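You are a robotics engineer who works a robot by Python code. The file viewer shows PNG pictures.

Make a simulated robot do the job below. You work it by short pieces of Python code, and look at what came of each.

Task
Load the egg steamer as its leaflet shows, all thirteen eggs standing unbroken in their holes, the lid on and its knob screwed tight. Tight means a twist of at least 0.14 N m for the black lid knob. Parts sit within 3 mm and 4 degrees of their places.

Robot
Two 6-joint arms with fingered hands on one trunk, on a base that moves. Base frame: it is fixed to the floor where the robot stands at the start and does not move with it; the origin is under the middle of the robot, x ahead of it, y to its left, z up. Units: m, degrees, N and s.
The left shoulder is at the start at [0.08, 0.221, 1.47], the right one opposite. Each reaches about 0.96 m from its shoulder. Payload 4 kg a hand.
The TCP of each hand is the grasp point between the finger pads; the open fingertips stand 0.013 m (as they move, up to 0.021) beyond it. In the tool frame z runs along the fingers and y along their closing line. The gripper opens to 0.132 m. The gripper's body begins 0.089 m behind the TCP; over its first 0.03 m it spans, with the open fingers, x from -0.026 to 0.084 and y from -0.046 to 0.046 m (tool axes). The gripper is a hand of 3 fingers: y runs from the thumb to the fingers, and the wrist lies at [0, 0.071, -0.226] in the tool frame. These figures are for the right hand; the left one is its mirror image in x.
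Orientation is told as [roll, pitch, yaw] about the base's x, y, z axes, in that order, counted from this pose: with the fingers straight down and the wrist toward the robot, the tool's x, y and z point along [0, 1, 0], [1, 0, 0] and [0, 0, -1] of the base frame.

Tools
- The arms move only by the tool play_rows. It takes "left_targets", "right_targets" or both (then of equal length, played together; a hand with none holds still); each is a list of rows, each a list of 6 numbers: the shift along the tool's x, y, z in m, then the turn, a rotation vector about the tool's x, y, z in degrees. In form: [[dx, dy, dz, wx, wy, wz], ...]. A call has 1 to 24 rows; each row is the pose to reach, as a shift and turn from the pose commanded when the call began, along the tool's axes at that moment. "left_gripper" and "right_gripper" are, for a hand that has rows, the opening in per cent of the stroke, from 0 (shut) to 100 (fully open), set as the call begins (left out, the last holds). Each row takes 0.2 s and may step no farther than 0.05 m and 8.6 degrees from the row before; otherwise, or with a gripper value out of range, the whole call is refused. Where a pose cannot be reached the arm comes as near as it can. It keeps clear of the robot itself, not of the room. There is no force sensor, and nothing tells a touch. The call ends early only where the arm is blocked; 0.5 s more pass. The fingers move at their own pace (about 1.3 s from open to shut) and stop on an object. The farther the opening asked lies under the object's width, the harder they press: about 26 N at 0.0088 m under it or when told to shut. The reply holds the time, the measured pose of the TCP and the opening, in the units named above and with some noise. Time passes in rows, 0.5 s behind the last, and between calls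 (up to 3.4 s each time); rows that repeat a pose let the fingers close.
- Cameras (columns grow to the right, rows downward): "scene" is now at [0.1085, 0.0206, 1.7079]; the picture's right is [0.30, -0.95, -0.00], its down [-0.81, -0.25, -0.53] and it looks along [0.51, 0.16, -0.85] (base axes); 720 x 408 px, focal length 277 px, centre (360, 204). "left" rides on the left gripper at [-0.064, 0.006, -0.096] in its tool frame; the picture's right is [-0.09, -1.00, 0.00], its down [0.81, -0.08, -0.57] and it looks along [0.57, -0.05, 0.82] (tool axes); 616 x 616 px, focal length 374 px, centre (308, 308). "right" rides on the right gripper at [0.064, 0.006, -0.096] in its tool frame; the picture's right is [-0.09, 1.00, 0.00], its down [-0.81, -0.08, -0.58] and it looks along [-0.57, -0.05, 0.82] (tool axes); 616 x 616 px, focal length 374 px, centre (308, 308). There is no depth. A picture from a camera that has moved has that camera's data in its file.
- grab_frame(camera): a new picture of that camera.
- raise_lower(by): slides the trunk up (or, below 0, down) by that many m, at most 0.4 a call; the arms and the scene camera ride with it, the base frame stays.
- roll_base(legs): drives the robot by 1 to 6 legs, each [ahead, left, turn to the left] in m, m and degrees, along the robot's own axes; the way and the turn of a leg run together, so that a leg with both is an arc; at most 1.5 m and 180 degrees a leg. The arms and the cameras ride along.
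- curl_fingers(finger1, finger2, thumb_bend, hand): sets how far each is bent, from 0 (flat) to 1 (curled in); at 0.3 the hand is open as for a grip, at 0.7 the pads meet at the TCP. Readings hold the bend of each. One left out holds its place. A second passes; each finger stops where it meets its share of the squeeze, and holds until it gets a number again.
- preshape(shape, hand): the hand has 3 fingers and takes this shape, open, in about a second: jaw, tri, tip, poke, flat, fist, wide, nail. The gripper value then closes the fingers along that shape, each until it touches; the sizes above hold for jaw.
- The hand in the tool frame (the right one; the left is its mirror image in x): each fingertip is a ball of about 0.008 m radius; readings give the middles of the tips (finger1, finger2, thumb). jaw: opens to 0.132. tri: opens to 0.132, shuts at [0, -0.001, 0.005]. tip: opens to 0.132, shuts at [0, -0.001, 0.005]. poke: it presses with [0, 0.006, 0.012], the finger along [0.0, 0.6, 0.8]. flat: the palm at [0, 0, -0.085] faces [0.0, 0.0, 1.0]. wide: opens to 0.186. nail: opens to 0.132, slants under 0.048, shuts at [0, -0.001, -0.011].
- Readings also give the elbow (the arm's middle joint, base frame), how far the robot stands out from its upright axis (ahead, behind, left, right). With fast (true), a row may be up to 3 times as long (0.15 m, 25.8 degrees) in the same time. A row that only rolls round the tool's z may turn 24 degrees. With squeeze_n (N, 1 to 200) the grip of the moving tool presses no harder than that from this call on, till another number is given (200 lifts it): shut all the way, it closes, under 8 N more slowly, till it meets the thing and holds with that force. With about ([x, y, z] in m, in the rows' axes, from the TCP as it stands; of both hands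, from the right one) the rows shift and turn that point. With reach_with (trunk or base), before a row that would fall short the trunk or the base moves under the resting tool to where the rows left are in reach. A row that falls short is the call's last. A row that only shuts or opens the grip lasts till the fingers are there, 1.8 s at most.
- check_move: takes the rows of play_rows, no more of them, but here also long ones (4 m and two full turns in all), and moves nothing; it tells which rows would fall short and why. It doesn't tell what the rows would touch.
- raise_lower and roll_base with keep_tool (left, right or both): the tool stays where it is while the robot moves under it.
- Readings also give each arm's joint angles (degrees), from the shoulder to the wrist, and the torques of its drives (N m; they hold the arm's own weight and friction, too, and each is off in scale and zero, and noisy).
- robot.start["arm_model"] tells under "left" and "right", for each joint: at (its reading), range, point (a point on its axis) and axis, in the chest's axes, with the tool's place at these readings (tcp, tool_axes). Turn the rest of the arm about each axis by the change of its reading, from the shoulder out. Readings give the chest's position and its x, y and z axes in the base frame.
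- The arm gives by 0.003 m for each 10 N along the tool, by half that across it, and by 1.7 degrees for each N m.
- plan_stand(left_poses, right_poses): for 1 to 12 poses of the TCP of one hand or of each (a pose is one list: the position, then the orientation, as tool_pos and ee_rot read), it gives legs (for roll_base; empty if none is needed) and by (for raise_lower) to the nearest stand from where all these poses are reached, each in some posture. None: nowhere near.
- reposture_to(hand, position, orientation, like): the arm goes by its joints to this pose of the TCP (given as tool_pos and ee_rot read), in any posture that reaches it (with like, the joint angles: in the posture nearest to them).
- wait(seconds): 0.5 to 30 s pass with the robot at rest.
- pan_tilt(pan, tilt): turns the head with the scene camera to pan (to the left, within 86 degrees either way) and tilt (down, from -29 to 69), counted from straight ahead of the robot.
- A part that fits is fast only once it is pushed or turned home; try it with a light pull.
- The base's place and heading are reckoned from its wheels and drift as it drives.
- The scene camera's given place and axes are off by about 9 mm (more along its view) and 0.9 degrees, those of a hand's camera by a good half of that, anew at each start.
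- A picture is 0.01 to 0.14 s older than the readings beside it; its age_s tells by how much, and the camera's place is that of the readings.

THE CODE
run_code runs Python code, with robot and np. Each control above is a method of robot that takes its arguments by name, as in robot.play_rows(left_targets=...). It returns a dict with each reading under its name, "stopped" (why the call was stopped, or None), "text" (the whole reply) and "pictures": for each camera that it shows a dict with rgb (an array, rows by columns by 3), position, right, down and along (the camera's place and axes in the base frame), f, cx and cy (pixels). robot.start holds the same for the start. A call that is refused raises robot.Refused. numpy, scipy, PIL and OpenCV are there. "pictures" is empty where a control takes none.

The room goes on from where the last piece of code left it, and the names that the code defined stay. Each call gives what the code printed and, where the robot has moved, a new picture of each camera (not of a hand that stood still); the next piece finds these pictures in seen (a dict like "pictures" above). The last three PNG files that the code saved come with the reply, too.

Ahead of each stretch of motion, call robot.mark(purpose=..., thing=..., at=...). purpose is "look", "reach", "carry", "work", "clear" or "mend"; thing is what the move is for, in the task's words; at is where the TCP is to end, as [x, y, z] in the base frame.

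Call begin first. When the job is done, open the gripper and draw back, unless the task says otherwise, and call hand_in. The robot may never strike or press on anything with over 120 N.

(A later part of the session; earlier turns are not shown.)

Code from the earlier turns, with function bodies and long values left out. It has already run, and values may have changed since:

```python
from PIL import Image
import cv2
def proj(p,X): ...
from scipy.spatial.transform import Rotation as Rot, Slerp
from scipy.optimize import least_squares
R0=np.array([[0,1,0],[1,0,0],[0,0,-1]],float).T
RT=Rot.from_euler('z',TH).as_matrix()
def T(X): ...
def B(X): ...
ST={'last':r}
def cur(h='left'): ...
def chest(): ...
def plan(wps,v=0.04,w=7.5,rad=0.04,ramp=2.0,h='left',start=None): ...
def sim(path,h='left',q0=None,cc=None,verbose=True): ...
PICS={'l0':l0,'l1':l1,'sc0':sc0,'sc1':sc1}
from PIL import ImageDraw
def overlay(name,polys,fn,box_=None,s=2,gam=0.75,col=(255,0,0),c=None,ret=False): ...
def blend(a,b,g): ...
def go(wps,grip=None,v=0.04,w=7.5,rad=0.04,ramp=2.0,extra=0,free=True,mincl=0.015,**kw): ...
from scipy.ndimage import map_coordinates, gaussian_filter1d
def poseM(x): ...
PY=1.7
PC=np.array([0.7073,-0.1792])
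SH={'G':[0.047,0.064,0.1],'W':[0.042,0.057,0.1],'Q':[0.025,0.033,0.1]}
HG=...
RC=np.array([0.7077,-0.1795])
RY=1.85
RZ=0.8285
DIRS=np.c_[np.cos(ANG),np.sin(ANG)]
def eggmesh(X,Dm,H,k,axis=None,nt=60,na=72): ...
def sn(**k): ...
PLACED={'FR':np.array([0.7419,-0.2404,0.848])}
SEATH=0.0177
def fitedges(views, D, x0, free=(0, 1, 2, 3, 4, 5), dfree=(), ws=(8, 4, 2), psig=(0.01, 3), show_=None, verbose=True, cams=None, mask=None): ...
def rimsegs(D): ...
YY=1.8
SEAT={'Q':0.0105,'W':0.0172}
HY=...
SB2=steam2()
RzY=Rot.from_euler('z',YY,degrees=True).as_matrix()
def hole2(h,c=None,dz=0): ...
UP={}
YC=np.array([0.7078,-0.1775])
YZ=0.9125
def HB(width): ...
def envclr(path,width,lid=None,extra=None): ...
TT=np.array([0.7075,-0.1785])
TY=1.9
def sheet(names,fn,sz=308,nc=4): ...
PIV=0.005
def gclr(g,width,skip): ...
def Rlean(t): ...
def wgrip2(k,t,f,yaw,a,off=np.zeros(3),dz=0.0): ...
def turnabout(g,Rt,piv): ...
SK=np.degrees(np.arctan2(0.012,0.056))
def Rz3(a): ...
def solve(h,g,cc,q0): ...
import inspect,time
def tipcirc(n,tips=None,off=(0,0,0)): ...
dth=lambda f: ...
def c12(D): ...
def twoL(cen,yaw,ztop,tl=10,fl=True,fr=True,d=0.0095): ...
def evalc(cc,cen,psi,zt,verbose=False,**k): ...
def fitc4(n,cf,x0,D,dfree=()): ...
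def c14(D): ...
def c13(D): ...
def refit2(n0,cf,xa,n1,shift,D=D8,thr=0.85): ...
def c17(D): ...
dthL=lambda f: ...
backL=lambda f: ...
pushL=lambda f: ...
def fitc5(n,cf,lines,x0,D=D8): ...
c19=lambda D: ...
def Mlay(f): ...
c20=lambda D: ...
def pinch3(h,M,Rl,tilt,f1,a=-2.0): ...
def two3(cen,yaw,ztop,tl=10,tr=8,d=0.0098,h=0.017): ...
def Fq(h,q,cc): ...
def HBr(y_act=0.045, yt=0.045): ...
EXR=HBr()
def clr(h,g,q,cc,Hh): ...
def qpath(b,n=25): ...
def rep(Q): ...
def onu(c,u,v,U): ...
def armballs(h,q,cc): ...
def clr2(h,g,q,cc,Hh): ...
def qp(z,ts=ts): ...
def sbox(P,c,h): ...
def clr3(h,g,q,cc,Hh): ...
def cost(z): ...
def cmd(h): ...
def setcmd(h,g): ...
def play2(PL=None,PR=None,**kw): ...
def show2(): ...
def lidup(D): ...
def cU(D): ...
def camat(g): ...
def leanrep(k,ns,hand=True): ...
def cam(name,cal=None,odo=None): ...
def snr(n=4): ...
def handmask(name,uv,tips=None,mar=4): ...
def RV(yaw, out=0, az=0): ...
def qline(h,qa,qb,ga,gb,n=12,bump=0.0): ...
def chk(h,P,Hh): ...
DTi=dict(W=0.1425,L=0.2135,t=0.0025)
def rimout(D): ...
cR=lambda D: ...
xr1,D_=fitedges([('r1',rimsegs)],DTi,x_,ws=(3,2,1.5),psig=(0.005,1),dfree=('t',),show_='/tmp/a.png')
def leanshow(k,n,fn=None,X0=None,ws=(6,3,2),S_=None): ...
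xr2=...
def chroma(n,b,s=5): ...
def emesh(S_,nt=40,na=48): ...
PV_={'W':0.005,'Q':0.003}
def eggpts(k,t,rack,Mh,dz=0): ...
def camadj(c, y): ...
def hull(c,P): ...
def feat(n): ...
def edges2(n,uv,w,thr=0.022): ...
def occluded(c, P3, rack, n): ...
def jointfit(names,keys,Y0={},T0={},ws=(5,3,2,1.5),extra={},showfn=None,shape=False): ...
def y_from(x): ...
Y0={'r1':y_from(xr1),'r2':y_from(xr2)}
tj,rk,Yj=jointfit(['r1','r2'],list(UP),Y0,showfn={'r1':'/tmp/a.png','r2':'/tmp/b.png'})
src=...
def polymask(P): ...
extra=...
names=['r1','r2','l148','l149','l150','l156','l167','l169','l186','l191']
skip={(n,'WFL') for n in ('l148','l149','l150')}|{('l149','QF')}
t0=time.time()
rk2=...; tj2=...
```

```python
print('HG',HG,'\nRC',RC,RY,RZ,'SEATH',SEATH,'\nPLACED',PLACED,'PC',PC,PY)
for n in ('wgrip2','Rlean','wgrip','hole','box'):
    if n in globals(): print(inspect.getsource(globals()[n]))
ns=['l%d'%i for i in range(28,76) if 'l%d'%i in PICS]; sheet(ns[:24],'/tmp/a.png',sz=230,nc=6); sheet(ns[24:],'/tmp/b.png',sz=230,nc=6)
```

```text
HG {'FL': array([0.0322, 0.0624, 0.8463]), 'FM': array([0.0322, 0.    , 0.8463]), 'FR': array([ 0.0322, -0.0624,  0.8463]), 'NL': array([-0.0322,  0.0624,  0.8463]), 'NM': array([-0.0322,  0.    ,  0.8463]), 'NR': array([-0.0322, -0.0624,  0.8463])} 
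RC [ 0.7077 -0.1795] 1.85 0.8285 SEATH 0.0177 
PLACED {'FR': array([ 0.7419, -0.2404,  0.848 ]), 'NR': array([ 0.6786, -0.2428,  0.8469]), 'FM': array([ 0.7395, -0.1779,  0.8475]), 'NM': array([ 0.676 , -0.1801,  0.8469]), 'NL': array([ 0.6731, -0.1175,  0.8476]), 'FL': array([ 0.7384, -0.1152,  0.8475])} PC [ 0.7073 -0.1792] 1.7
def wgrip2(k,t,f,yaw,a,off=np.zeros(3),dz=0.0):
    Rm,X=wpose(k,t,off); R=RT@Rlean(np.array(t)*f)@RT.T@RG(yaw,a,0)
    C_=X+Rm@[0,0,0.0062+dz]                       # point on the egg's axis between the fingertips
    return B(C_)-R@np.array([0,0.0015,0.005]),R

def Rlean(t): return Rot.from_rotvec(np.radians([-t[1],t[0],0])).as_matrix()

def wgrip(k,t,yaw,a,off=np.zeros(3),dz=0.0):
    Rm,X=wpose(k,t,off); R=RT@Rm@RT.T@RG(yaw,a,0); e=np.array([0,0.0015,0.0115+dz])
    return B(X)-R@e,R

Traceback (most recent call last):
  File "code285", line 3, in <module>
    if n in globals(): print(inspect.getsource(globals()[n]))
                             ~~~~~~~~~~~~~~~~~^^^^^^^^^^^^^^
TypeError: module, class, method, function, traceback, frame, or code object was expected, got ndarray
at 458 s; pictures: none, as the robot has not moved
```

```python
import inspect,time
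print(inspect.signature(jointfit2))
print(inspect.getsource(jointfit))
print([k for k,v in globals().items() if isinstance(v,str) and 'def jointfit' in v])
names=['l%d'%i for i in range(28,76) if 'l%d'%i in PICS]
sheet(names[:24],'a.png',sz=256,nc=6); sheet(names[24:],'b.png',sz=256,nc=6)
```

```text
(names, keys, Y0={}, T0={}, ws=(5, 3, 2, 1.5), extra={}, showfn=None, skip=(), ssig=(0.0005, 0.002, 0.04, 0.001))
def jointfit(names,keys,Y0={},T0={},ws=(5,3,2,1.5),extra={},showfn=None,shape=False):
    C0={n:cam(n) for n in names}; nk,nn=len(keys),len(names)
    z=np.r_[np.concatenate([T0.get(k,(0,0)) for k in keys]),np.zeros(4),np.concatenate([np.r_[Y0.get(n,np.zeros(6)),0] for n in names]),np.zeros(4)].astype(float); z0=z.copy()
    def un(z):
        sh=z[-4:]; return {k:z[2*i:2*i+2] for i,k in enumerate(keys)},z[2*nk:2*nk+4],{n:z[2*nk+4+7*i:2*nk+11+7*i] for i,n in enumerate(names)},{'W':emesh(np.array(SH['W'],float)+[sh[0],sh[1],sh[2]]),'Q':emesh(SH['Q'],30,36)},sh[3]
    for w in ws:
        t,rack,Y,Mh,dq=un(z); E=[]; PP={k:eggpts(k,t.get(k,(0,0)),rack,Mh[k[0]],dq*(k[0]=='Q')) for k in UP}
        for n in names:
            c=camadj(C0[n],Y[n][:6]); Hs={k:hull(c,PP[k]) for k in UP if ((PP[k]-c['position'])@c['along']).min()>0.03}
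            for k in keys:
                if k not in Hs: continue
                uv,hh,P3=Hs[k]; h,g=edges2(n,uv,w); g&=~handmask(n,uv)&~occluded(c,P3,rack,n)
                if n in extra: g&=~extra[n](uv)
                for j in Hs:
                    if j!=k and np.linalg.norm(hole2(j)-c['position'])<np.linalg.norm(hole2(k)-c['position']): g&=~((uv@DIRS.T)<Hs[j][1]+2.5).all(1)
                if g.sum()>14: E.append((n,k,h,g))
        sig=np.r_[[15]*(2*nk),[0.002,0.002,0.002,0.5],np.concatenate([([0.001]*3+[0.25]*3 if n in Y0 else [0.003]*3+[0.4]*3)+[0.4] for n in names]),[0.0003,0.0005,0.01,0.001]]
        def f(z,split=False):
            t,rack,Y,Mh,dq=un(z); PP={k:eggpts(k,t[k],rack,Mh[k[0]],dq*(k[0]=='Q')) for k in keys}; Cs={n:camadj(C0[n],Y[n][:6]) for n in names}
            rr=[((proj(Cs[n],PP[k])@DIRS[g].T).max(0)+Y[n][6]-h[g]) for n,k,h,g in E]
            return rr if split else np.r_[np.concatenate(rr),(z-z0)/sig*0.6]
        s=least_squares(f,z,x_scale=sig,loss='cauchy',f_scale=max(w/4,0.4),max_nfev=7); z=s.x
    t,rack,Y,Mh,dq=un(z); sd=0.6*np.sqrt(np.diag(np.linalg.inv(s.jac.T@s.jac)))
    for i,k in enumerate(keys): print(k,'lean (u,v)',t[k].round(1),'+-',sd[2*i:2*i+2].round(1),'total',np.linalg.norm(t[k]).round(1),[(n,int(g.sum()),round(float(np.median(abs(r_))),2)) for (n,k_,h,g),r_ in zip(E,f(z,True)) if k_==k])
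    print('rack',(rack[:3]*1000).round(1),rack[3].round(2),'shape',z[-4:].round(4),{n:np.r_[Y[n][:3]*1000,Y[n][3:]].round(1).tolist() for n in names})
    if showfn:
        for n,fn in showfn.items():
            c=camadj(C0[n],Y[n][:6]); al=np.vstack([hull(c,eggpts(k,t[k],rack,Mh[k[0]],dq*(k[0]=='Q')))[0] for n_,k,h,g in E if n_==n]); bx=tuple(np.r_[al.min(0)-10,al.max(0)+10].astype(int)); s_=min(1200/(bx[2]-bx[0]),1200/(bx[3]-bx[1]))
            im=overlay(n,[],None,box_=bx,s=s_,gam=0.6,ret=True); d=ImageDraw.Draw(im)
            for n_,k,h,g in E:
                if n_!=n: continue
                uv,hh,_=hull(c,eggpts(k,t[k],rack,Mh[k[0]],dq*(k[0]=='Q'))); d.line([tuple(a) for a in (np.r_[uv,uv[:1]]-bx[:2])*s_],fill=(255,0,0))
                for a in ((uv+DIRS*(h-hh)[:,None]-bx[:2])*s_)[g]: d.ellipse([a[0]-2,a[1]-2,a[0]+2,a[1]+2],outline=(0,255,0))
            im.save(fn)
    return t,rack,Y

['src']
at 458 s; pictures: a.png, b.png
```

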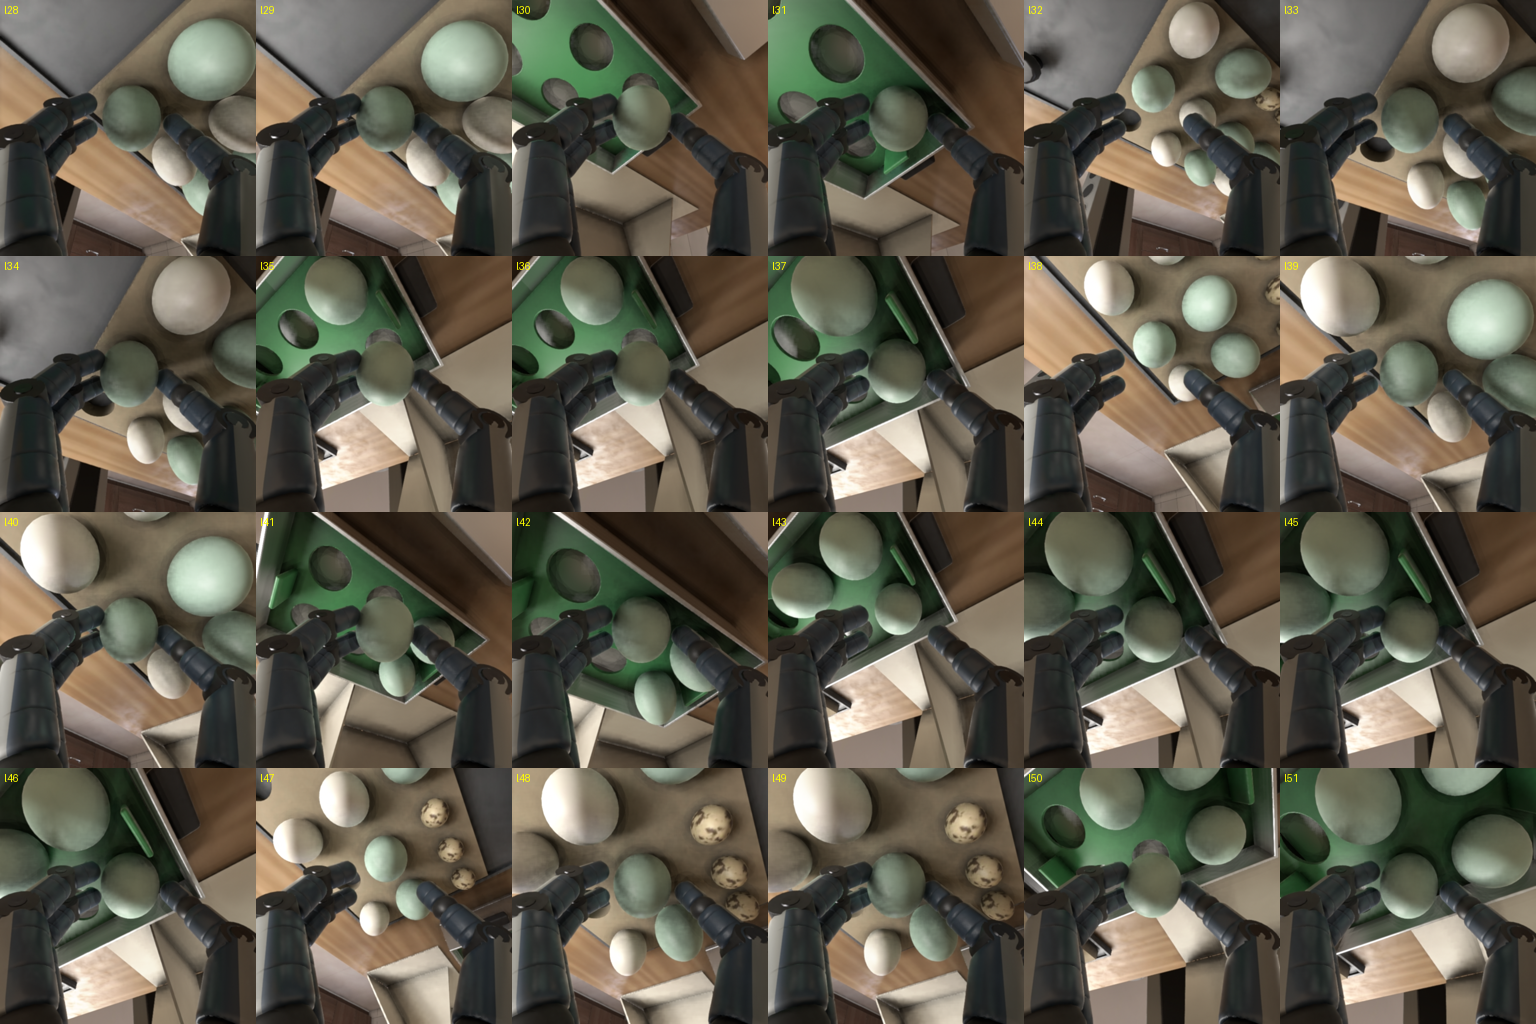

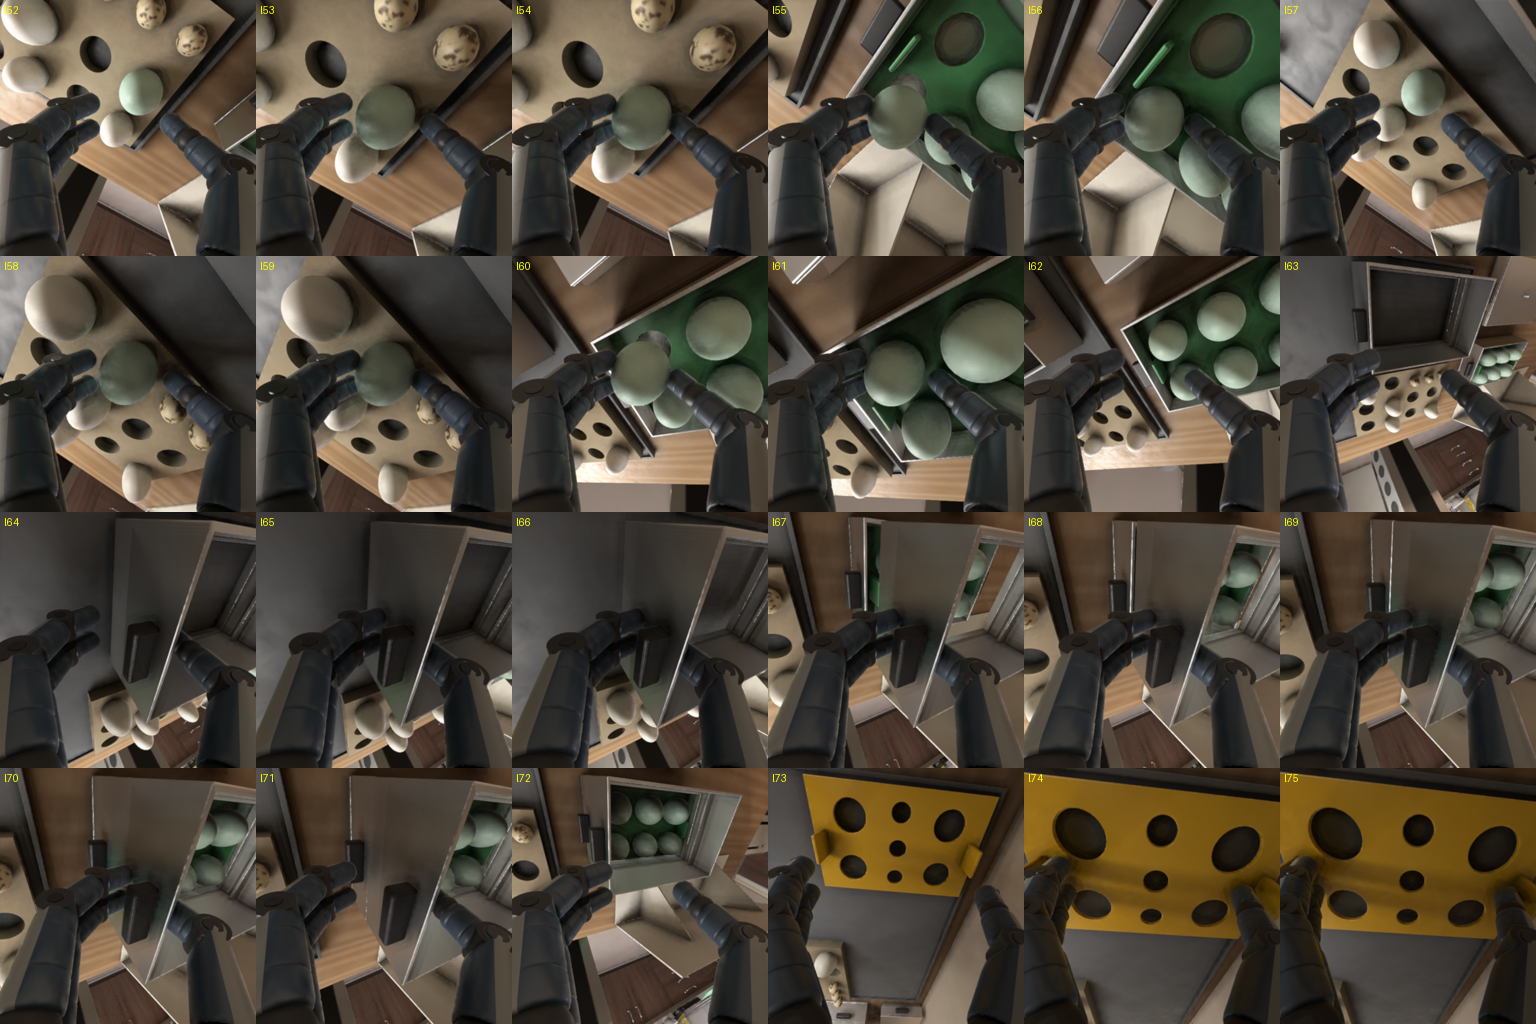

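```python
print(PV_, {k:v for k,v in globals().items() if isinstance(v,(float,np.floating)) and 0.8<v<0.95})
for n in ['l31','l35','l37','l41','l42','l43','l44','l45','l46','l50','l51','l55','l56','l60','l61','l62','l63','l70','l71','l72']:
    print(n,T(PICS[n]['tool'][0]).round(4))
def gpts(k,t,rack,Mh,pv=0.005):
    Rm=Rlean(t); X=np.r_[RC+rack[:2],RZ+rack[2]+SEATH]+Rz3(RY+rack[3])@np.r_[HG[k][:2],0]
    P=(Mh+[0,0,pv])@Rm.T+X-[0,0,pv]; zc=RZ+rack[2]
    z=P[...,2]; i=(z>zc).sum(0).clip(1,len(P)-1); j=np.arange(P.shape[1]); a,b=P[i-1,j],P[i,j]; cut=a+(b-a)*((a[:,2]-zc)/(a[:,2]-b[:,2]))[:,None]
    return np.where((z>zc)[...,None],P,cut[None]).reshape(-1,3)
MG=emesh(SH['G'])
ims=[]
for n in ['l43','l50','l55','l60','l62','l72']:
    c=cam(n); im=overlay(n,[],None,s=1,gam=0.6,ret=True); d=ImageDraw.Draw(im)
    for k in HG:
        P=gpts(k,(0,0),np.zeros(4),MG)
        if ((P-c['position'])@c['along']).min()>0.03:
            uv=hull(c,P)[0]; d.line([tuple(a) for a in np.r_[uv,uv[:1]]],fill=(255,0,0)); d.text(tuple(uv.mean(0)),k,fill=(255,255,0))
    d.text((4,4),n,fill=(255,255,0)); ims.append(im)
W_=Image.new('RGB',(616*3,616*2))
for i,im in enumerate(ims): W_.paste(im,((i%3)*616,(i//3)*616))
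W_.save('a.png')
```

```text
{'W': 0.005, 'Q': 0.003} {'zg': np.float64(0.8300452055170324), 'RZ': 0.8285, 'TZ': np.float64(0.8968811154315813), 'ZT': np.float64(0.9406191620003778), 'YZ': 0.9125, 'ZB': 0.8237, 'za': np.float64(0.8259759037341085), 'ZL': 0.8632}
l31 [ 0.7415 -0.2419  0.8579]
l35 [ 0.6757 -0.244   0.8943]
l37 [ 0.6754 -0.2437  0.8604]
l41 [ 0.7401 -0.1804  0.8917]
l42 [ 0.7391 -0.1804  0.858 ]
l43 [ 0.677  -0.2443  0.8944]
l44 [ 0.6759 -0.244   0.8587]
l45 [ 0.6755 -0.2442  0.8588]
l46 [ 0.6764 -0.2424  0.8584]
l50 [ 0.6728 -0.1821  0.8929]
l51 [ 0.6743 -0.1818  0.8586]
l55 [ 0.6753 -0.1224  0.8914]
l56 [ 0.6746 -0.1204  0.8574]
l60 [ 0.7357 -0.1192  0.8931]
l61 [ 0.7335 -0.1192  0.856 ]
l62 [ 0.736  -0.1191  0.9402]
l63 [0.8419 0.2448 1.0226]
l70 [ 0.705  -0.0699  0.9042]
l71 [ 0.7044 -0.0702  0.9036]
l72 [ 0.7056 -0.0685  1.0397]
at 458 s; pictures: a.png
```

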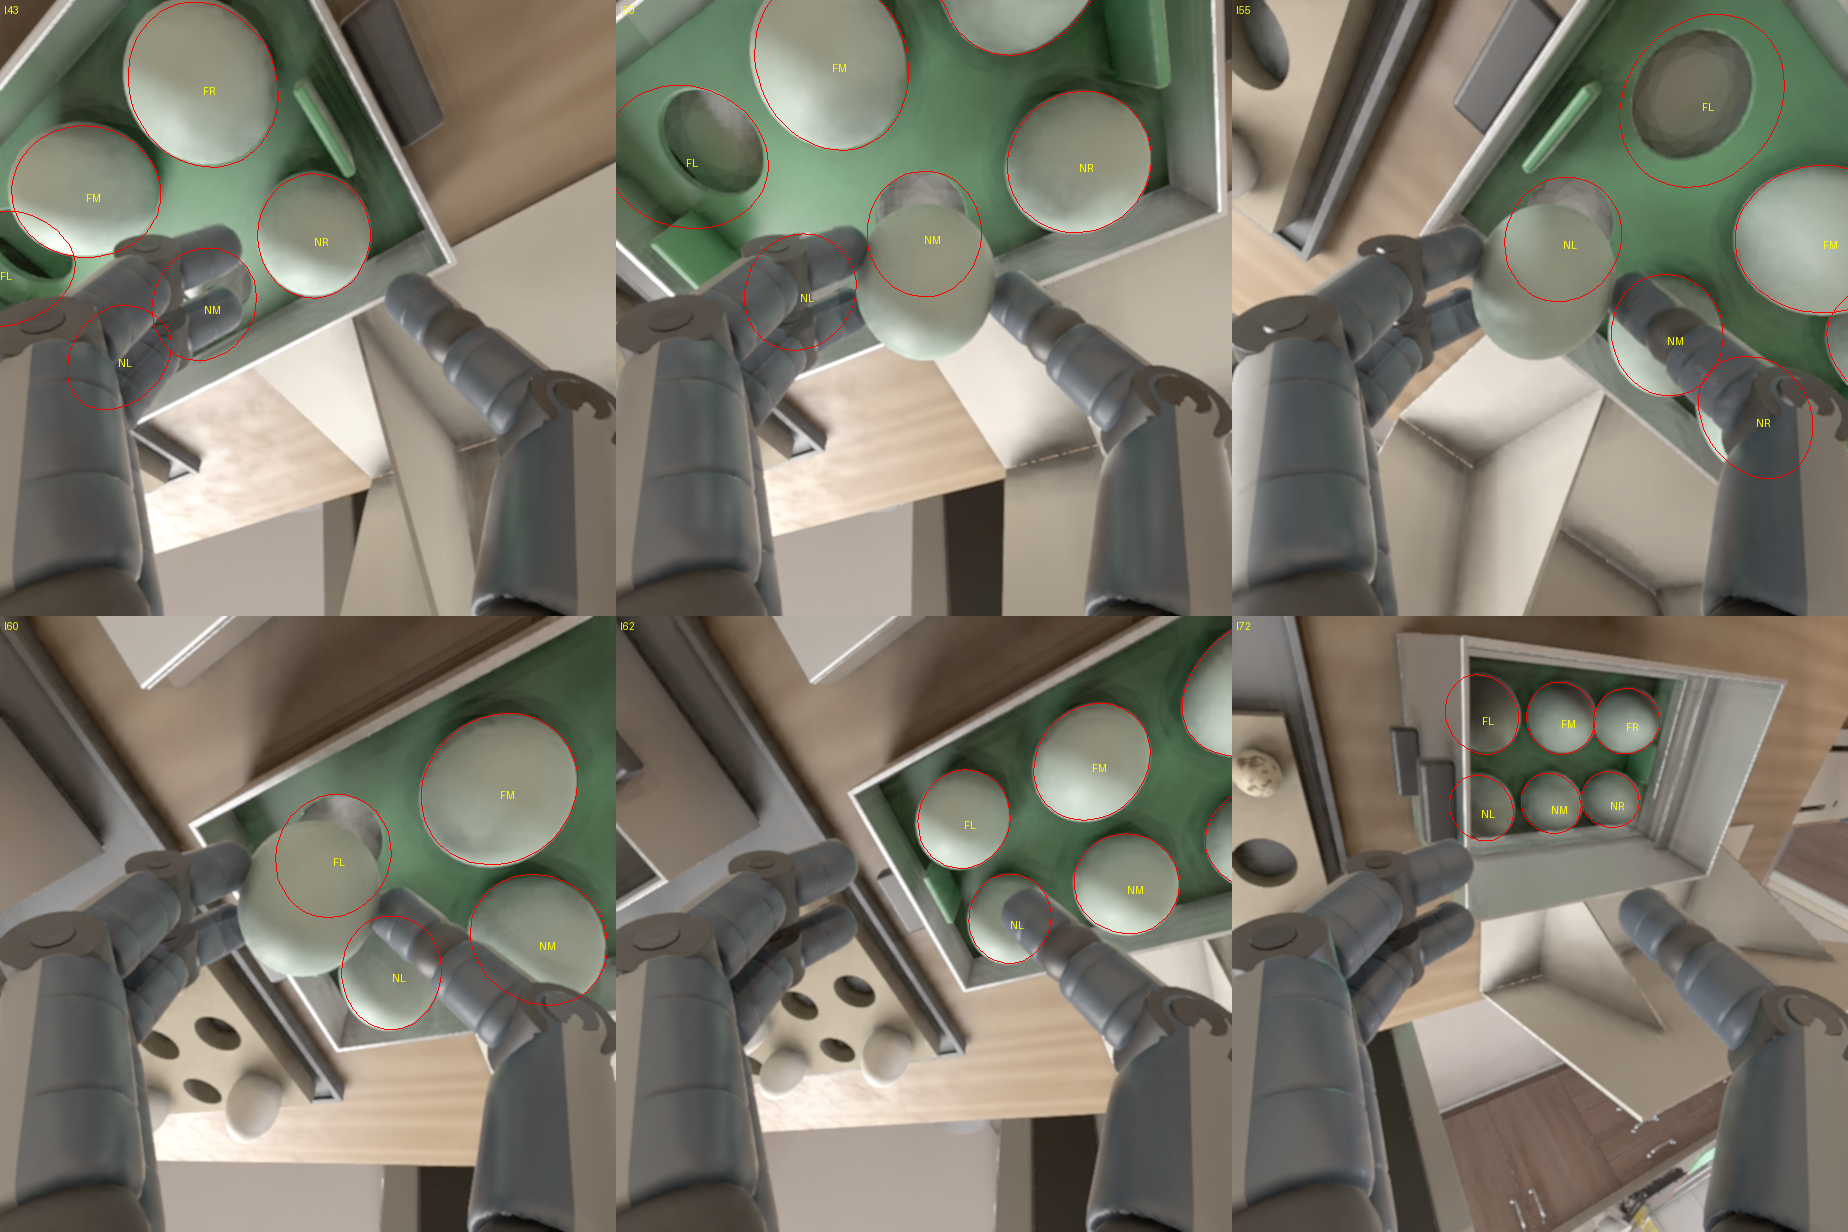

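```python
OBS={'l35':['FR'],'l37':['FR'],'l43':['FR','FM'],'l44':['FR','FM'],'l46':['FR','FM'],'l50':['FR','FM','NR'],'l51':['FR','FM','NR'],'l55':['FM','NM'],'l56':['FM','NM'],'l60':['FM','NM','NL'],'l61':['FM','NM','NL'],'l62':list(HG),'l72':list(HG)}
HELD={'l35':1,'l37':1,'l44':1,'l46':1,'l50':1,'l51':1,'l55':1,'l56':1,'l60':1,'l61':1}
def gocc(c,P3,zr):
    o=c['position']; d=P3-o; t=(zr-o[2])/d[:,2]; X=(o+d*t[:,None]-np.r_[PC,0])@Rz3(PY); return (t<1)&((abs(X[:,0])>0.066)|(abs(X[:,1])>0.1015))
def gfit(OBS,ws=(5,3,2,1.5),ssig=(0.0005,0.002,0.04)):
    names=list(OBS); keys=list(HG); C0={n:cam(n) for n in names}; nk=len(keys)
    z=np.zeros(2*nk+4+7*len(names)+3); z0=z.copy()
    def un(z): return {k:z[2*i:2*i+2] for i,k in enumerate(keys)},z[2*nk:2*nk+4],{n:z[2*nk+4+7*i:2*nk+11+7*i] for i,n in enumerate(names)},emesh(np.array(SH['G'],float)+z[-3:])
    def cadj(c,y):
        R=Rot.from_rotvec(np.radians(y[3:6])).as_matrix(); o=np.r_[RC,0.85]
        return dict(c,position=o+R@(c['position']-o)+y[:3],right=R@c['right'],down=R@c['down'],along=R@c['along'])
    for w in ws:
        t,rack,Y,Mh=un(z); E=[]; PP={k:gpts(k,t[k],rack,Mh) for k in keys}
        for n in names:
            c=cadj(C0[n],Y[n]); Hs={k:hull(c,PP[k]) for k in OBS[n] if ((PP[k]-c['position'])@c['along']).min()>0.03}
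            for k in Hs:
                uv,hh,P3=Hs[k]; h,g=edges2(n,uv,w); g&=~handmask(n,uv)&~gocc(c,P3,0.941 if n=='l72' else 0.858)
                if n in HELD: g&=np.hypot((uv[:,0]-312)/82,(uv[:,1]-283)/92)>1
                for j in Hs:
                    if j!=k and np.linalg.norm(PP[j].mean(0)-c['position'])<np.linalg.norm(PP[k].mean(0)-c['position']): g&=~((uv@DIRS.T)<Hs[j][1]+2.5).all(1)
                if g.sum()>14: E.append((n,k,h,g))
        sig=np.r_[[15]*(2*nk),[0.002,0.002,0.002,0.5],np.concatenate([[0.0012]*3+[0.3]*3+[0.4] for n in names]),ssig]
        def f(z,split=False):
            t,rack,Y,Mh=un(z); PP={k:gpts(k,t[k],rack,Mh) for k in keys}; Cs={n:cadj(C0[n],Y[n]) for n in names}
            rr=[((proj(Cs[n],PP[k])@DIRS[g].T).max(0)+Y[n][6]-h[g]) for n,k,h,g in E]
            return rr if split else np.r_[np.concatenate(rr),(z-z0)/sig*0.6]
        s=least_squares(f,z,x_scale=sig,loss='cauchy',f_scale=max(w/4,0.4),max_nfev=6); z=s.x
    t,rack,Y,Mh=un(z); sd=0.6*np.sqrt(np.diag(np.linalg.inv(s.jac.T@s.jac)))
    for i,k in enumerate(keys): print(k,t[k].round(1),'+-',sd[2*i:2*i+2].round(1),'total',np.linalg.norm(t[k]).round(1),[(n,int(g.sum()),round(float(np.median(abs(r_))),2)) for (n,k_,h,g),r_ in zip(E,f(z,True)) if k_==k])
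    print('rack',(rack[:3]*1000).round(1),rack[3].round(2),'shape',z[-3:].round(4))
    return t,rack,Y
t0=time.time(); tg,rkg,Yg=gfit(OBS); print(time.time()-t0)
```

```text
FL [ 0.6 -0.9] +- [0.5 0.5] total 1.1 [('l62', 84, 0.1), ('l72', 54, 0.1)]
FM [-1.  -0.2] +- [0.2 0.2] total 1.0 [('l43', 87, 0.1), ('l44', 19, 0.19), ('l46', 28, 0.27), ('l50', 67, 0.11), ('l51', 64, 0.16), ('l55', 54, 0.1), ('l56', 40, 0.11), ('l60', 95, 0.08), ('l61', 73, 0.08), ('l62', 96, 0.06), ('l72', 85, 0.13)]
FR [0.5 1.7] +- [0.3 0.3] total 1.7 [('l35', 85, 0.1), ('l37', 74, 0.12), ('l43', 79, 0.08), ('l44', 72, 0.1), ('l46', 71, 0.14), ('l50', 33, 0.13), ('l51', 33, 0.17), ('l62', 36, 0.12), ('l72', 77, 0.19)]
NL [ 2.4 -1.3] +- [0.5 0.3] total 2.7 [('l60', 37, 0.04), ('l61', 66, 0.15), ('l62', 60, 0.14), ('l72', 49, 0.16)]
NM [0.9 1.2] +- [0.3 0.3] total 1.5 [('l55', 44, 0.12), ('l56', 46, 0.08), ('l60', 58, 0.14), ('l62', 95, 0.11), ('l72', 91, 0.14)]
NR [ 0.4 -0.8] +- [0.3 0.3] total 0.9 [('l50', 95, 0.11), ('l51', 95, 0.14), ('l62', 24, 0.13), ('l72', 75, 0.25)]
rack [0.7 0.5 0.7] -0.16 shape [ 0.0001  0.0012 -0.0083]
43.05870079994202
at 458 s; pictures: none, as the robot has not moved
```

```python
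for n in PICS:
    if n[0]=='l' and n[1:].isdigit() and 'tool' in PICS[n]:
        p,R=PICS[n]['tool']; P=T(p)
        for k in('WFL','WNR'):
            if np.linalg.norm(P[:2]-UP[k][:2])<0.015 and 0.92<P[2]<1.03:
                e=Rot.from_matrix(RT.T@R@R0.T).as_euler('ZYX',degrees=True); tp=np.array(PICS[n].get('tips',np.zeros((3,3))))
                print(n,k,((P-UP[k])*1000).round(1),'ZYX',e.round(1),'tips y',tp[:,1].round(4),'z',tp[:,2].round(4))
show2()
print(SB2)
```

```text
l62 WFL [-2.  -0.9 11.3] ZYX [ 57.9 -13.1  -0.1] tips y [ 0.0319  0.0326 -0.0332] z [0.0053 0.0045 0.0041]
l124 WNR [-1.3 -1.5 31.3] ZYX [57.9 -0.2  0.2] tips y [ 0.025   0.0247 -0.0257] z [0.0048 0.0057 0.0042]
l125 WNR [ 0.7 -0.9 14.5] ZYX [57.8 -0.   0.8] tips y [ 0.025   0.0247 -0.0257] z [0.0048 0.0057 0.0042]
l126 WNR [ 0.6  0.1 10.8] ZYX [58.  -0.   0.7] tips y [ 0.025   0.0247 -0.0257] z [0.0048 0.0057 0.0042]
l127 WNR [ 0.7 -1.9 10. ] ZYX [57.9  0.   0.7] tips y [ 0.0299  0.0297 -0.0306] z [0.0051 0.0062 0.0043]
l131 WFL [-1.9 -2.7 30.8] ZYX [71.9 -9.8  0. ] tips y [ 0.0268  0.0245 -0.0268] z [0.0039 0.0069 0.0033]
l132 WFL [-1.5 -2.7 14.8] ZYX [71.9 -9.9  0. ] tips y [ 0.0268  0.0242 -0.0268] z [0.0039 0.0046 0.0033]
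l133 WFL [-1.8 -1.9 10.6] ZYX [72.  -9.8 -0.1] tips y [ 0.0251  0.0242 -0.0268] z [0.0049 0.0046 0.0033]
l134 WFL [-2.  -2.1 10.4] ZYX [71.9 -9.8 -0.1] tips y [ 0.0301  0.029  -0.0312] z [0.0047 0.0053 0.0041]
l150 WFL [ 2.5 -1.5 59.8] ZYX [-122.1    2.4   -2.5] tips y [ 0.064   0.0643 -0.0651] z [0.0054 0.0059 0.0036]
l151 WFL [ 5.  -2.1 10.9] ZYX [-119.5    2.1  -10.7] tips y [ 0.0322  0.0319 -0.0325] z [0.0048 0.0057 0.0047]
l152 WFL [ 5.1 -1.8 10.9] ZYX [-119.6    2.1  -10.6] tips y [ 0.0265  0.0254 -0.0246] z [0.0061 0.0057 0.0043]
l153 WFL [-1.7  1.3 13.6] ZYX [-118.6    3.1   13. ] tips y [ 0.0265  0.0254 -0.0246] z [0.0061 0.0057 0.0043]
l154 WFL [-0.6  0.8 12.7] ZYX [-118.5    3.1   13. ] tips y [ 0.0265  0.0254 -0.0246] z [0.0061 0.0057 0.0043]
l155 WFL [-0.4  0.8 12.3] ZYX [-118.5    3.1   13. ] tips y [ 0.0265  0.0254 -0.0246] z [0.0061 0.0057 0.0043]
l156 WFL [-0.3  0.9  9.5] ZYX [-118.5    3.    13. ] tips y [ 0.0315  0.0295 -0.0318] z [0.0049 0.006  0.0038]
l [0.5825 0.2588 0.9744] m-c [-1.5  0.6 -1.7] [ 0.1  0.  -0.2] q [  40   -8    0  132   -7  -87 -155] tq [-0.79, 5.28, -0.39, 6.31, 0.02, 0.42, 0.0] w 0.0629 [0.51, 0.51, 0.51] [[-0.0121, 0.0402, 0.0049], [0.0116, 0.0402, 0.0052], [0.0001, -0.0396, 0.0037]]
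r [ 0.7131 -0.3242  0.985 ] m-c [1.1 0.8 0. ] [-0.1  0.1 -0.3] q [-10  32   0  78  24 -71 157] tq [-1.72, 26.74, 0.8, 7.79, 0.03, 0.43, 0.12] w 0.1251 [0.04, 0.52, 0.52] [[0.0118, 0.0998, -0.0102], [-0.0118, 0.0381, 0.0058], [-0.0002, -0.0397, 0.0035]]
t 457.6 chest [0.0901, -0.006, 1.4222]
[(array([-0.0702,  0.    ,  0.891 ]), array([0.0016, 0.108 , 0.05  ])), (array([ 0.    , -0.1062,  0.891 ]), array([0.072 , 0.0016, 0.05  ])), (array([ 0.    , -0.0897,  0.9234]), array([0.0157, 0.0017, 0.02  ])), (array([0.0702, 0.    , 0.891 ]), array([0.0016, 0.108 , 0.05  ])), (array([0.    , 0.1062, 0.891 ]), array([0.072 , 0.0016, 0.05  ])), (array([0.    , 0.0897, 0.9234]), array([0.0157, 0.0017, 0.02  ])), (array([0.    , 0.    , 0.9024]), array([0.07, 0.1 , 0.01]))]
at 458 s; pictures: none, as the robot has not moved
```

```python
print(Y0.keys(), {k:np.r_[v[:3]*1000,v[3:]].round(2) for k,v in Y0.items()})
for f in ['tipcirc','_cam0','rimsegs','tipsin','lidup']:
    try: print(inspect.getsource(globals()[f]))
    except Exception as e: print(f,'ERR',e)
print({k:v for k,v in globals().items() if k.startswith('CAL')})
for n in('r1','r2'): print(n,T(PICS[n]['tool'][0]).round(4),Rot.from_matrix(RT.T@PICS[n]['tool'][1]@R0.T).as_euler('ZYX',degrees=True).round(1))
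print(SK)
sheet(['r1','r2','l199'],'a.png',sz=616,nc=3)
```

```text
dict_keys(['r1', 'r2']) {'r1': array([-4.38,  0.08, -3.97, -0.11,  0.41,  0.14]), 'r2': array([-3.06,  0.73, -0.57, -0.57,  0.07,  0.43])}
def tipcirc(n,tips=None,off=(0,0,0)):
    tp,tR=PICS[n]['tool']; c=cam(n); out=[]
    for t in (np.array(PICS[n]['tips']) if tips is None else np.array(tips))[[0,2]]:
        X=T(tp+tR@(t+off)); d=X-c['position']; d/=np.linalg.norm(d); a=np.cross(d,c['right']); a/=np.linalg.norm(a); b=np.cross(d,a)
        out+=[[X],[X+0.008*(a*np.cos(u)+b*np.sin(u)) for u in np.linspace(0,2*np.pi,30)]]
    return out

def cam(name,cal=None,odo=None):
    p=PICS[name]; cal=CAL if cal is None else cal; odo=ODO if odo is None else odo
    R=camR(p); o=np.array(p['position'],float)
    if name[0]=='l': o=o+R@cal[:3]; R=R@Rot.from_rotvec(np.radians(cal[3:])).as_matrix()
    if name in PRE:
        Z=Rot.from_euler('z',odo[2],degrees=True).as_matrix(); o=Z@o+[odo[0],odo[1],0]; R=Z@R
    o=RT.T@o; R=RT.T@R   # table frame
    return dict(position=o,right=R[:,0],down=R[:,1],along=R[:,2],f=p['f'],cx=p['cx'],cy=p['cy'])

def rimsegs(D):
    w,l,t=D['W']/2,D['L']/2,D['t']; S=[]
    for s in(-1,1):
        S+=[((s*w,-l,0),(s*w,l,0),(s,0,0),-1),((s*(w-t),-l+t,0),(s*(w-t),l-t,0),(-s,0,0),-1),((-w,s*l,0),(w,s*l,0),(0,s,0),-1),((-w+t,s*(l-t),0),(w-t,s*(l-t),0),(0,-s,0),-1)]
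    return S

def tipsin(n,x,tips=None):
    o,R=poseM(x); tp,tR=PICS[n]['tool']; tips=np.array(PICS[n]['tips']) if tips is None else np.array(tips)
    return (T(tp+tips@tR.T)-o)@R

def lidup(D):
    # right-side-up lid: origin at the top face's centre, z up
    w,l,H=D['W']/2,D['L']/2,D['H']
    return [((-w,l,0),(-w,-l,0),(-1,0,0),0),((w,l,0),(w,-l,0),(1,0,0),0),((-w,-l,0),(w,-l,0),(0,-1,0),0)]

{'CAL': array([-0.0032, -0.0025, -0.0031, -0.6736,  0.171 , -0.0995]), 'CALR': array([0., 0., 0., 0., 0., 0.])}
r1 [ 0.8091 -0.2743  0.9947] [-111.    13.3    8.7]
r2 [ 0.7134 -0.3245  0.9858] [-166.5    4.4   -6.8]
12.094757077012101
at 458 s; pictures: a.png
```

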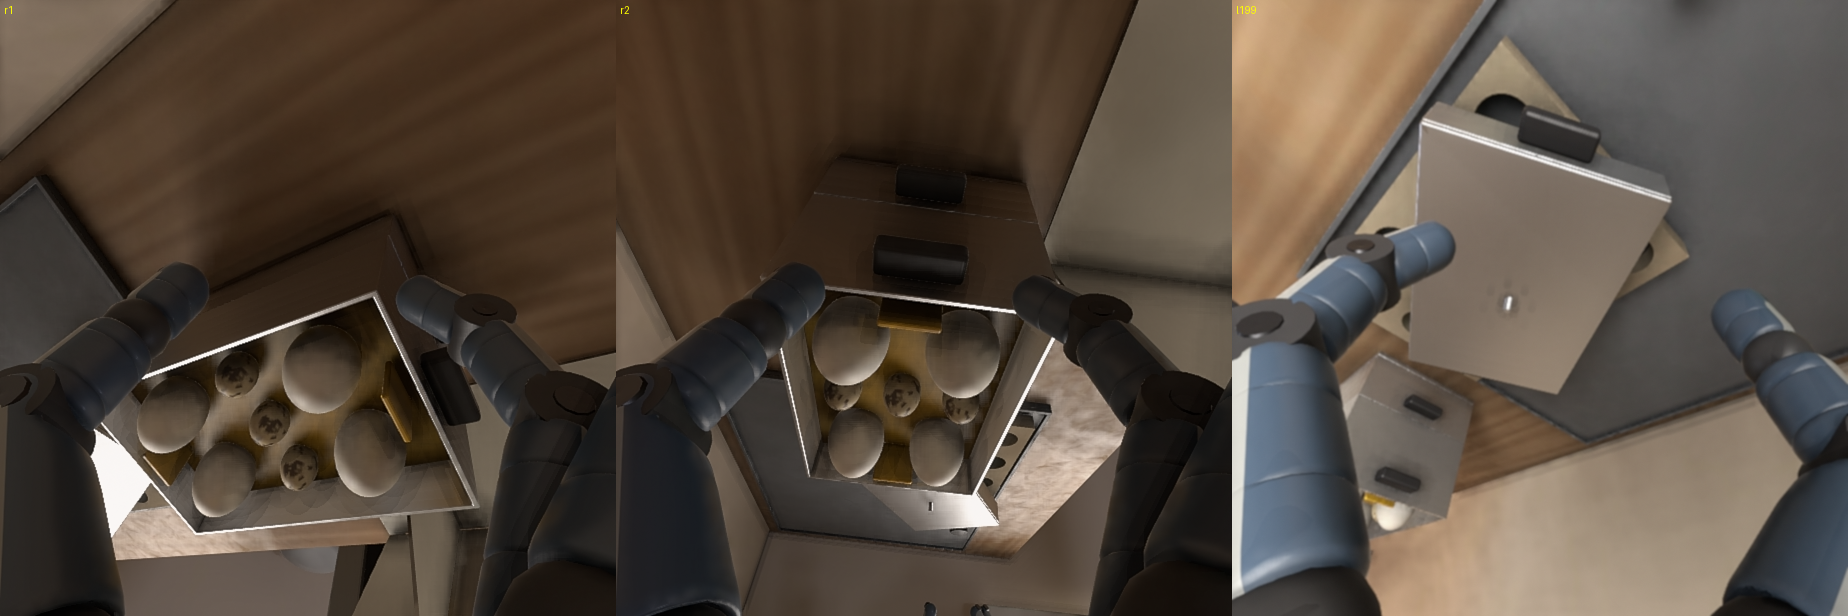

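```python
def mountfrom(n,y):
    c0=cam(n,cal=np.zeros(6)); c1=camadj(cam(n),y); Ra=np.c_[c0['right'],c0['down'],c0['along']]; Rb=np.c_[c1['right'],c1['down'],c1['along']]
    return np.r_[Ra.T@(c1['position']-c0['position']),np.degrees(Rot.from_matrix(Ra.T@Rb).as_rotvec())]
for n in('r1','r2'):
    x,_=fitedges([(n,rimsegs)],DTi,np.r_[TT,0.941,0,0,TY],ws=(10,5,3,2),psig=(0.01,3))
    m=mountfrom(n,y_from(x)); print(n,np.r_[m[:3]*1000,m[3:]].round(2)); m=mountfrom(n,Y0[n]); print(n,np.r_[m[:3]*1000,m[3:]].round(2))
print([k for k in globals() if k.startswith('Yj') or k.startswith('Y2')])
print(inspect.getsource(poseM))
ims=[overlay('r2',tipcirc('r2',tips=np.array(PICS['r2']['tips'])[[1,1,2]],off=np.array([0.001,0,0.004])),None,box_=(100,220,516,400),s=3,gam=0.5,ret=True),overlay('l199',tipcirc('l199',off=np.array([-0.001,0,0.004])),None,box_=(130,200,546,380),s=3,gam=0.7,ret=True)]
W_=Image.new('RGB',(1248,1080)); W_.paste(ims[0],(0,0)); W_.paste(ims[1],(0,540)); W_.save('a.png'); print(PICS['l199']['tips'])
```

```text
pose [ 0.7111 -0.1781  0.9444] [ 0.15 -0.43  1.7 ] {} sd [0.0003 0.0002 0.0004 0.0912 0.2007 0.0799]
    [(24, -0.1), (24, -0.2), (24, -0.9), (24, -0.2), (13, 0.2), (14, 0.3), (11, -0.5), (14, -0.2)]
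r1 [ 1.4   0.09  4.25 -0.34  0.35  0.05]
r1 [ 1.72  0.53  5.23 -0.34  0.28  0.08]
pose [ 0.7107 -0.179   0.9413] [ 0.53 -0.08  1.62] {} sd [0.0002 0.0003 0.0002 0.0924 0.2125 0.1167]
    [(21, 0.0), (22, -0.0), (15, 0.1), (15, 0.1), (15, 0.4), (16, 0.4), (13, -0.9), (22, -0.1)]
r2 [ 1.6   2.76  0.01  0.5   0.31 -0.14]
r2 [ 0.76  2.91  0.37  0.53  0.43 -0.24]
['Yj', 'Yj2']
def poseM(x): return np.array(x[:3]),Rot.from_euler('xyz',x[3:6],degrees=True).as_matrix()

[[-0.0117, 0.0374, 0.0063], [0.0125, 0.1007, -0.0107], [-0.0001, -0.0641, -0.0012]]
at 458 s; pictures: a.png
```

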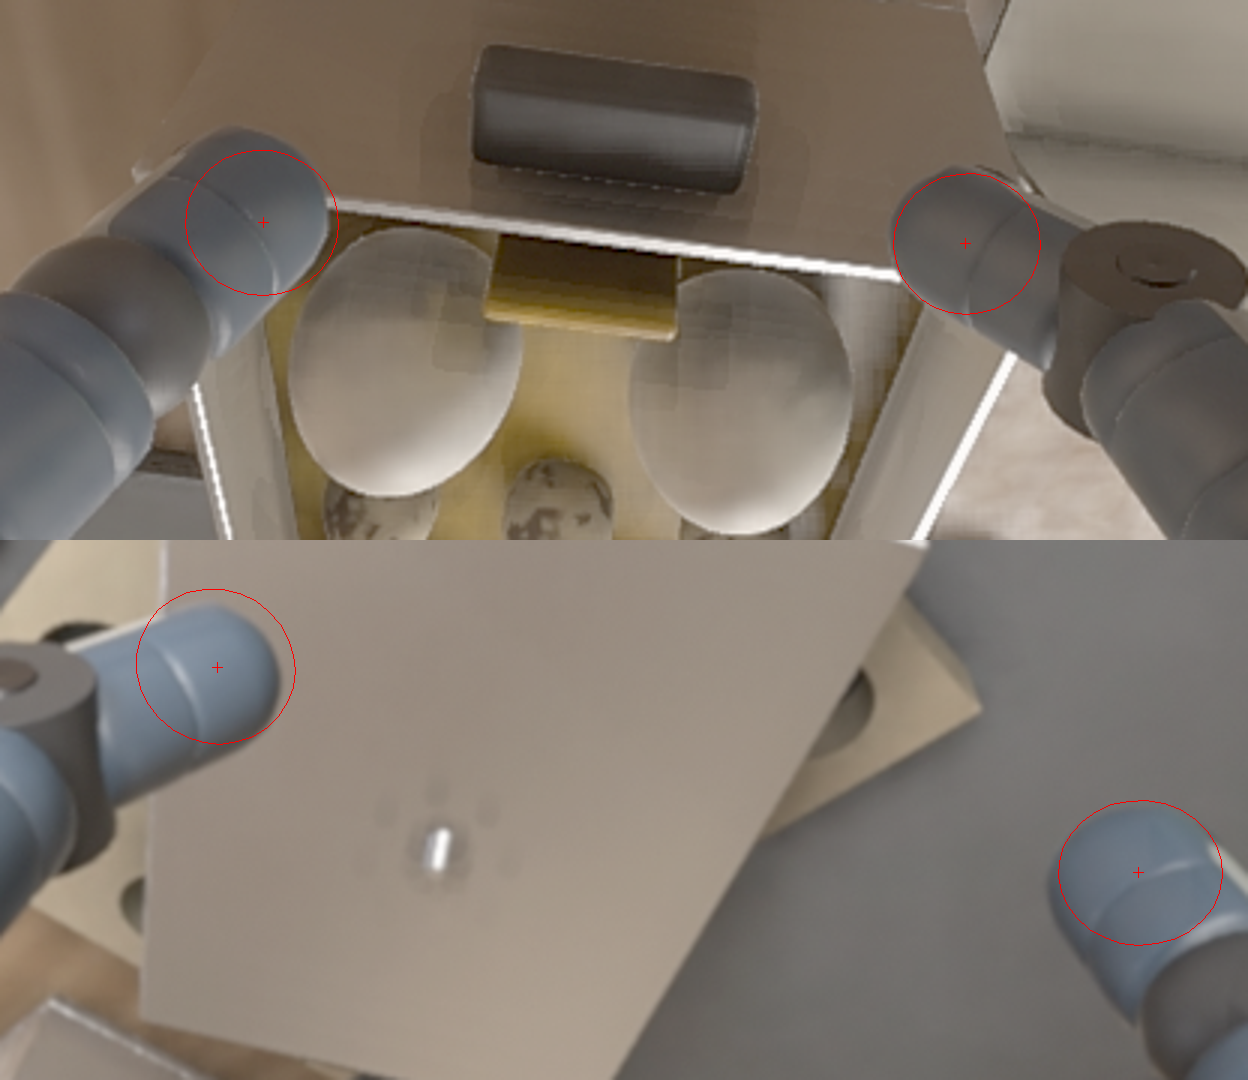

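```python
CALR=np.array([0.0014,0.0015,0.0022,0.1,0.33,-0.05])
tW=tj2['WFL']; offW=np.r_[rk2[:2],-0.0005]
pivW=hole2('WFL')+offW-[0,0,PIV]
cc=chest()
for yaw in(-135,-125,-118,-110,-100):
    for a in(-4,0,4):
        g0=wgrip2('WFL',tW,0.5,yaw,a,offW); g1=turnabout(g0,Rlean(tW).T,pivW)
        q,e,cl=solve('left',g0,cc,np.array(ST['last']['left_joint angles'],float))
        print(yaw,a,'open',gclr(g0,0.050,'WFL'),gclr(g1,0.049,'WFL'),'shut',gclr(g1,0.036,'WFL'),((T(g0[0])-UP['WFL'])*1000).round(1),q.round(0),round(e,1),round(cl,3))
```

```text
-135 -4 open (np.float64(-0.5), 'steamer') (np.float64(-2.2), 'steamer') shut (np.float64(1.5), 'steamer') [-0.2  1.  10.6] [ -13.   28.    0.   79.  -36.  -96. -107.] 0.0 0.052
-135 0 open (np.float64(0.8), 'steamer') (np.float64(-0.8), 'steamer') shut (np.float64(3.0), 'steamer') [-0.4  0.8 10.7] [ -15.   27.    0.   79.  -41.  -95. -106.] 0.0 0.042
-135 4 open (np.float64(1.9), 'steamer') (np.float64(0.4), 'steamer') shut (np.float64(4.3), 'steamer') [-0.7  0.5 10.8] [ -16.   27.    0.   79.  -45.  -95. -104.] 0.0 0.033
-125 -4 open (np.float64(3.8), 'steamer') (np.float64(2.7), 'steamer') shut (np.float64(6.0), 'steamer') [-0.4  1.2 10.6] [ -13.   29.    0.   77.  -38. -101.  -98.] 0.0 0.051
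-125 0 open (np.float64(5.3), 'steamer') (np.float64(4.0), 'steamer') shut (np.float64(7.2), 'steamer') [-0.6  0.9 10.7] [ -15.   29.    0.   76.  -42. -101.  -97.] 0.0 0.042
-125 4 open (np.float64(6.6), 'steamer') (np.float64(5.0), 'steamer') shut (np.float64(8.3), 'steamer') [-0.8  0.6 10.8] [ -16.   29.    0.   75.  -46. -101.  -96.] 0.0 0.033
-118 -4 open (np.float64(1.2), 'steamer') (np.float64(1.9), 'steamer') shut (np.float64(6.4), 'steamer') [-0.6  1.3 10.5] [ -13.   31.    0.   75.  -38. -105.  -92.] 0.0 0.052
-118 0 open (np.float64(2.8), 'steamer') (np.float64(3.6), 'steamer') shut (np.float64(8.2), 'steamer') [-0.8  1.  10.7] [ -15.   31.    0.   74.  -42. -105.  -92.] 0.0 0.042
-118 4 open (np.float64(4.3), 'steamer') (np.float64(5.1), 'steamer') shut (np.float64(9.9), 'steamer') [-0.9  0.7 10.7] [ -16.   31.    0.   72.  -46. -105.  -91.] 0.0 0.034
-110 -4 open (np.float64(-1.1), 'steamer') (np.float64(-0.1), 'steamer') shut (np.float64(4.6), 'steamer') [-0.8  1.4 10.5] [ -13.   32.    0.   73.  -38. -109.  -85.] 0.0 0.053
-110 0 open (np.float64(0.6), 'steamer') (np.float64(1.6), 'steamer') shut (np.float64(6.5), 'steamer') [-1.   1.1 10.7] [ -15.   32.    0.   71.  -42. -109.  -85.] 0.0 0.044
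-110 4 open (np.float64(2.1), 'steamer') (np.float64(3.1), 'steamer') shut (np.float64(8.1), 'steamer') [-1.1  0.8 10.7] [ -16.   33.    0.   69.  -45. -109.  -84.] 0.0 0.036
-100 -4 open (np.float64(-3.1), 'steamer') (np.float64(-1.9), 'steamer') shut (np.float64(3.1), 'steamer') [-1.1  1.5 10.5] [ -13.   33.    0.   70.  -36. -113.  -77.] 0.0 0.055
-100 0 open (np.float64(-1.4), 'steamer') (np.float64(-0.2), 'steamer') shut (np.float64(5.0), 'steamer') [-1.2  1.2 10.6] [ -14.   34.    0.   68.  -40. -114.  -76.] 0.0 0.047
-100 4 open (np.float64(0.2), 'steamer') (np.float64(1.4), 'steamer') shut (np.float64(6.5), 'QF') [-1.3  0.8 10.7] [ -16.   36.    0.   65.  -44. -115.  -75.] 0.0 0.04
at 458 s; pictures: none, as the robot has not moved
```

```python
gW0=wgrip2('WFL',tW,0.5,-123,1,offW); gW1=turnabout(gW0,Rlean(tW).T,pivW)
print(gclr(gW0,0.05,'WFL'),gclr(gW1,0.048,'WFL'))
pre=(gW0[0]-gW0[1]@[0,0,0.036],gW0[1]); mid=(pre[0]+B([-0.012,0.05,0.035]),blend(ST['cmd'],pre,0.9)[1])
P=plan([mid,pre],0.045,7.5,0.04,2.0,start=ST['cmd']); sim(P); envclr(P,0.063)
print([gclr(g,0.052,'WFL')[0] for g in P])
# distance to the right hand
HR=EXR[:,:3]@cur('right')[1].T+cur('right')[0]
print(min((np.linalg.norm((HB(0.06)[:,:3]@g[1].T+g[0])[:,None]-HR[None],axis=2)-HB(0.06)[:,3][:,None]-EXR[:,3][None]).min() for g in P+[gW0]), len(EXR))
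```

```text
(np.float64(5.0), 'steamer') (np.float64(5.6), 'steamer')
rows 12 err 0.0 leaflet clear 0.057 jump 9 qend [ -15.   31.    0.   80.  -44. -106.  -99.] min [ -15.   -7.    0.   80.  -44. -109. -152.] max [ 37.  31.   0. 132.  -9. -89. -99.]
  clear mm {'steamer': (19.9, 11), 'eggs': (2.9, 11), 'wall': (198.3, 11), 'shelf': (155.2, 8), 'table': (155.9, 0), 'leaflet': (94.8, 11)}
[np.float64(95.8), np.float64(96.8), np.float64(98.3), np.float64(99.9), np.float64(101.6), np.float64(103.5), np.float64(79.6), np.float64(57.8), np.float64(52.3), np.float64(35.4), np.float64(23.9), np.float64(23.8)]
0.07811799432272884 81
at 458 s; pictures: none, as the robot has not moved
```

```python
robot.mark(purpose='mend',thing='white egg',at=gW0[0].tolist())
r=go([mid,pre],grip=39,v=0.045,squeeze_n=5)
n1=sn(); n2=snr(); print(n1,n2)
sheet([n1,n2],'a.png',sz=616,nc=2)
```

```text
rows 12 err 0.0 leaflet clear 0.057 jump 9 qend [ -15.   31.    0.   80.  -44. -106.  -99.] min [ -15.   -7.    0.   80.  -44. -109. -152.] max [ 37.  31.   0. 132.  -9. -89. -99.]
t 460.5 TCP(table) [ 0.7347 -0.1171  0.9758] rpy(table) [   2.6    1.8 -122.8] w 0.0522 q [-15.3, 29.5, 0.0, 81.2, -44.0, -106.1, -99.1] chest z 1.4237
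  meas-cmd mm [-0.8  0.2  0.3] deg [ 0.11 -0.19  0.14] tips [[-0.012, 0.0345, 0.0052], [0.0118, 0.0342, 0.0049], [-0.0001, -0.0346, 0.0041]] tq [-1.33, 17.34, -0.61, 6.08, -0.36, 0.16, 0.01]
l200 r3
at 461 s; pictures: scene, left, a.png
```

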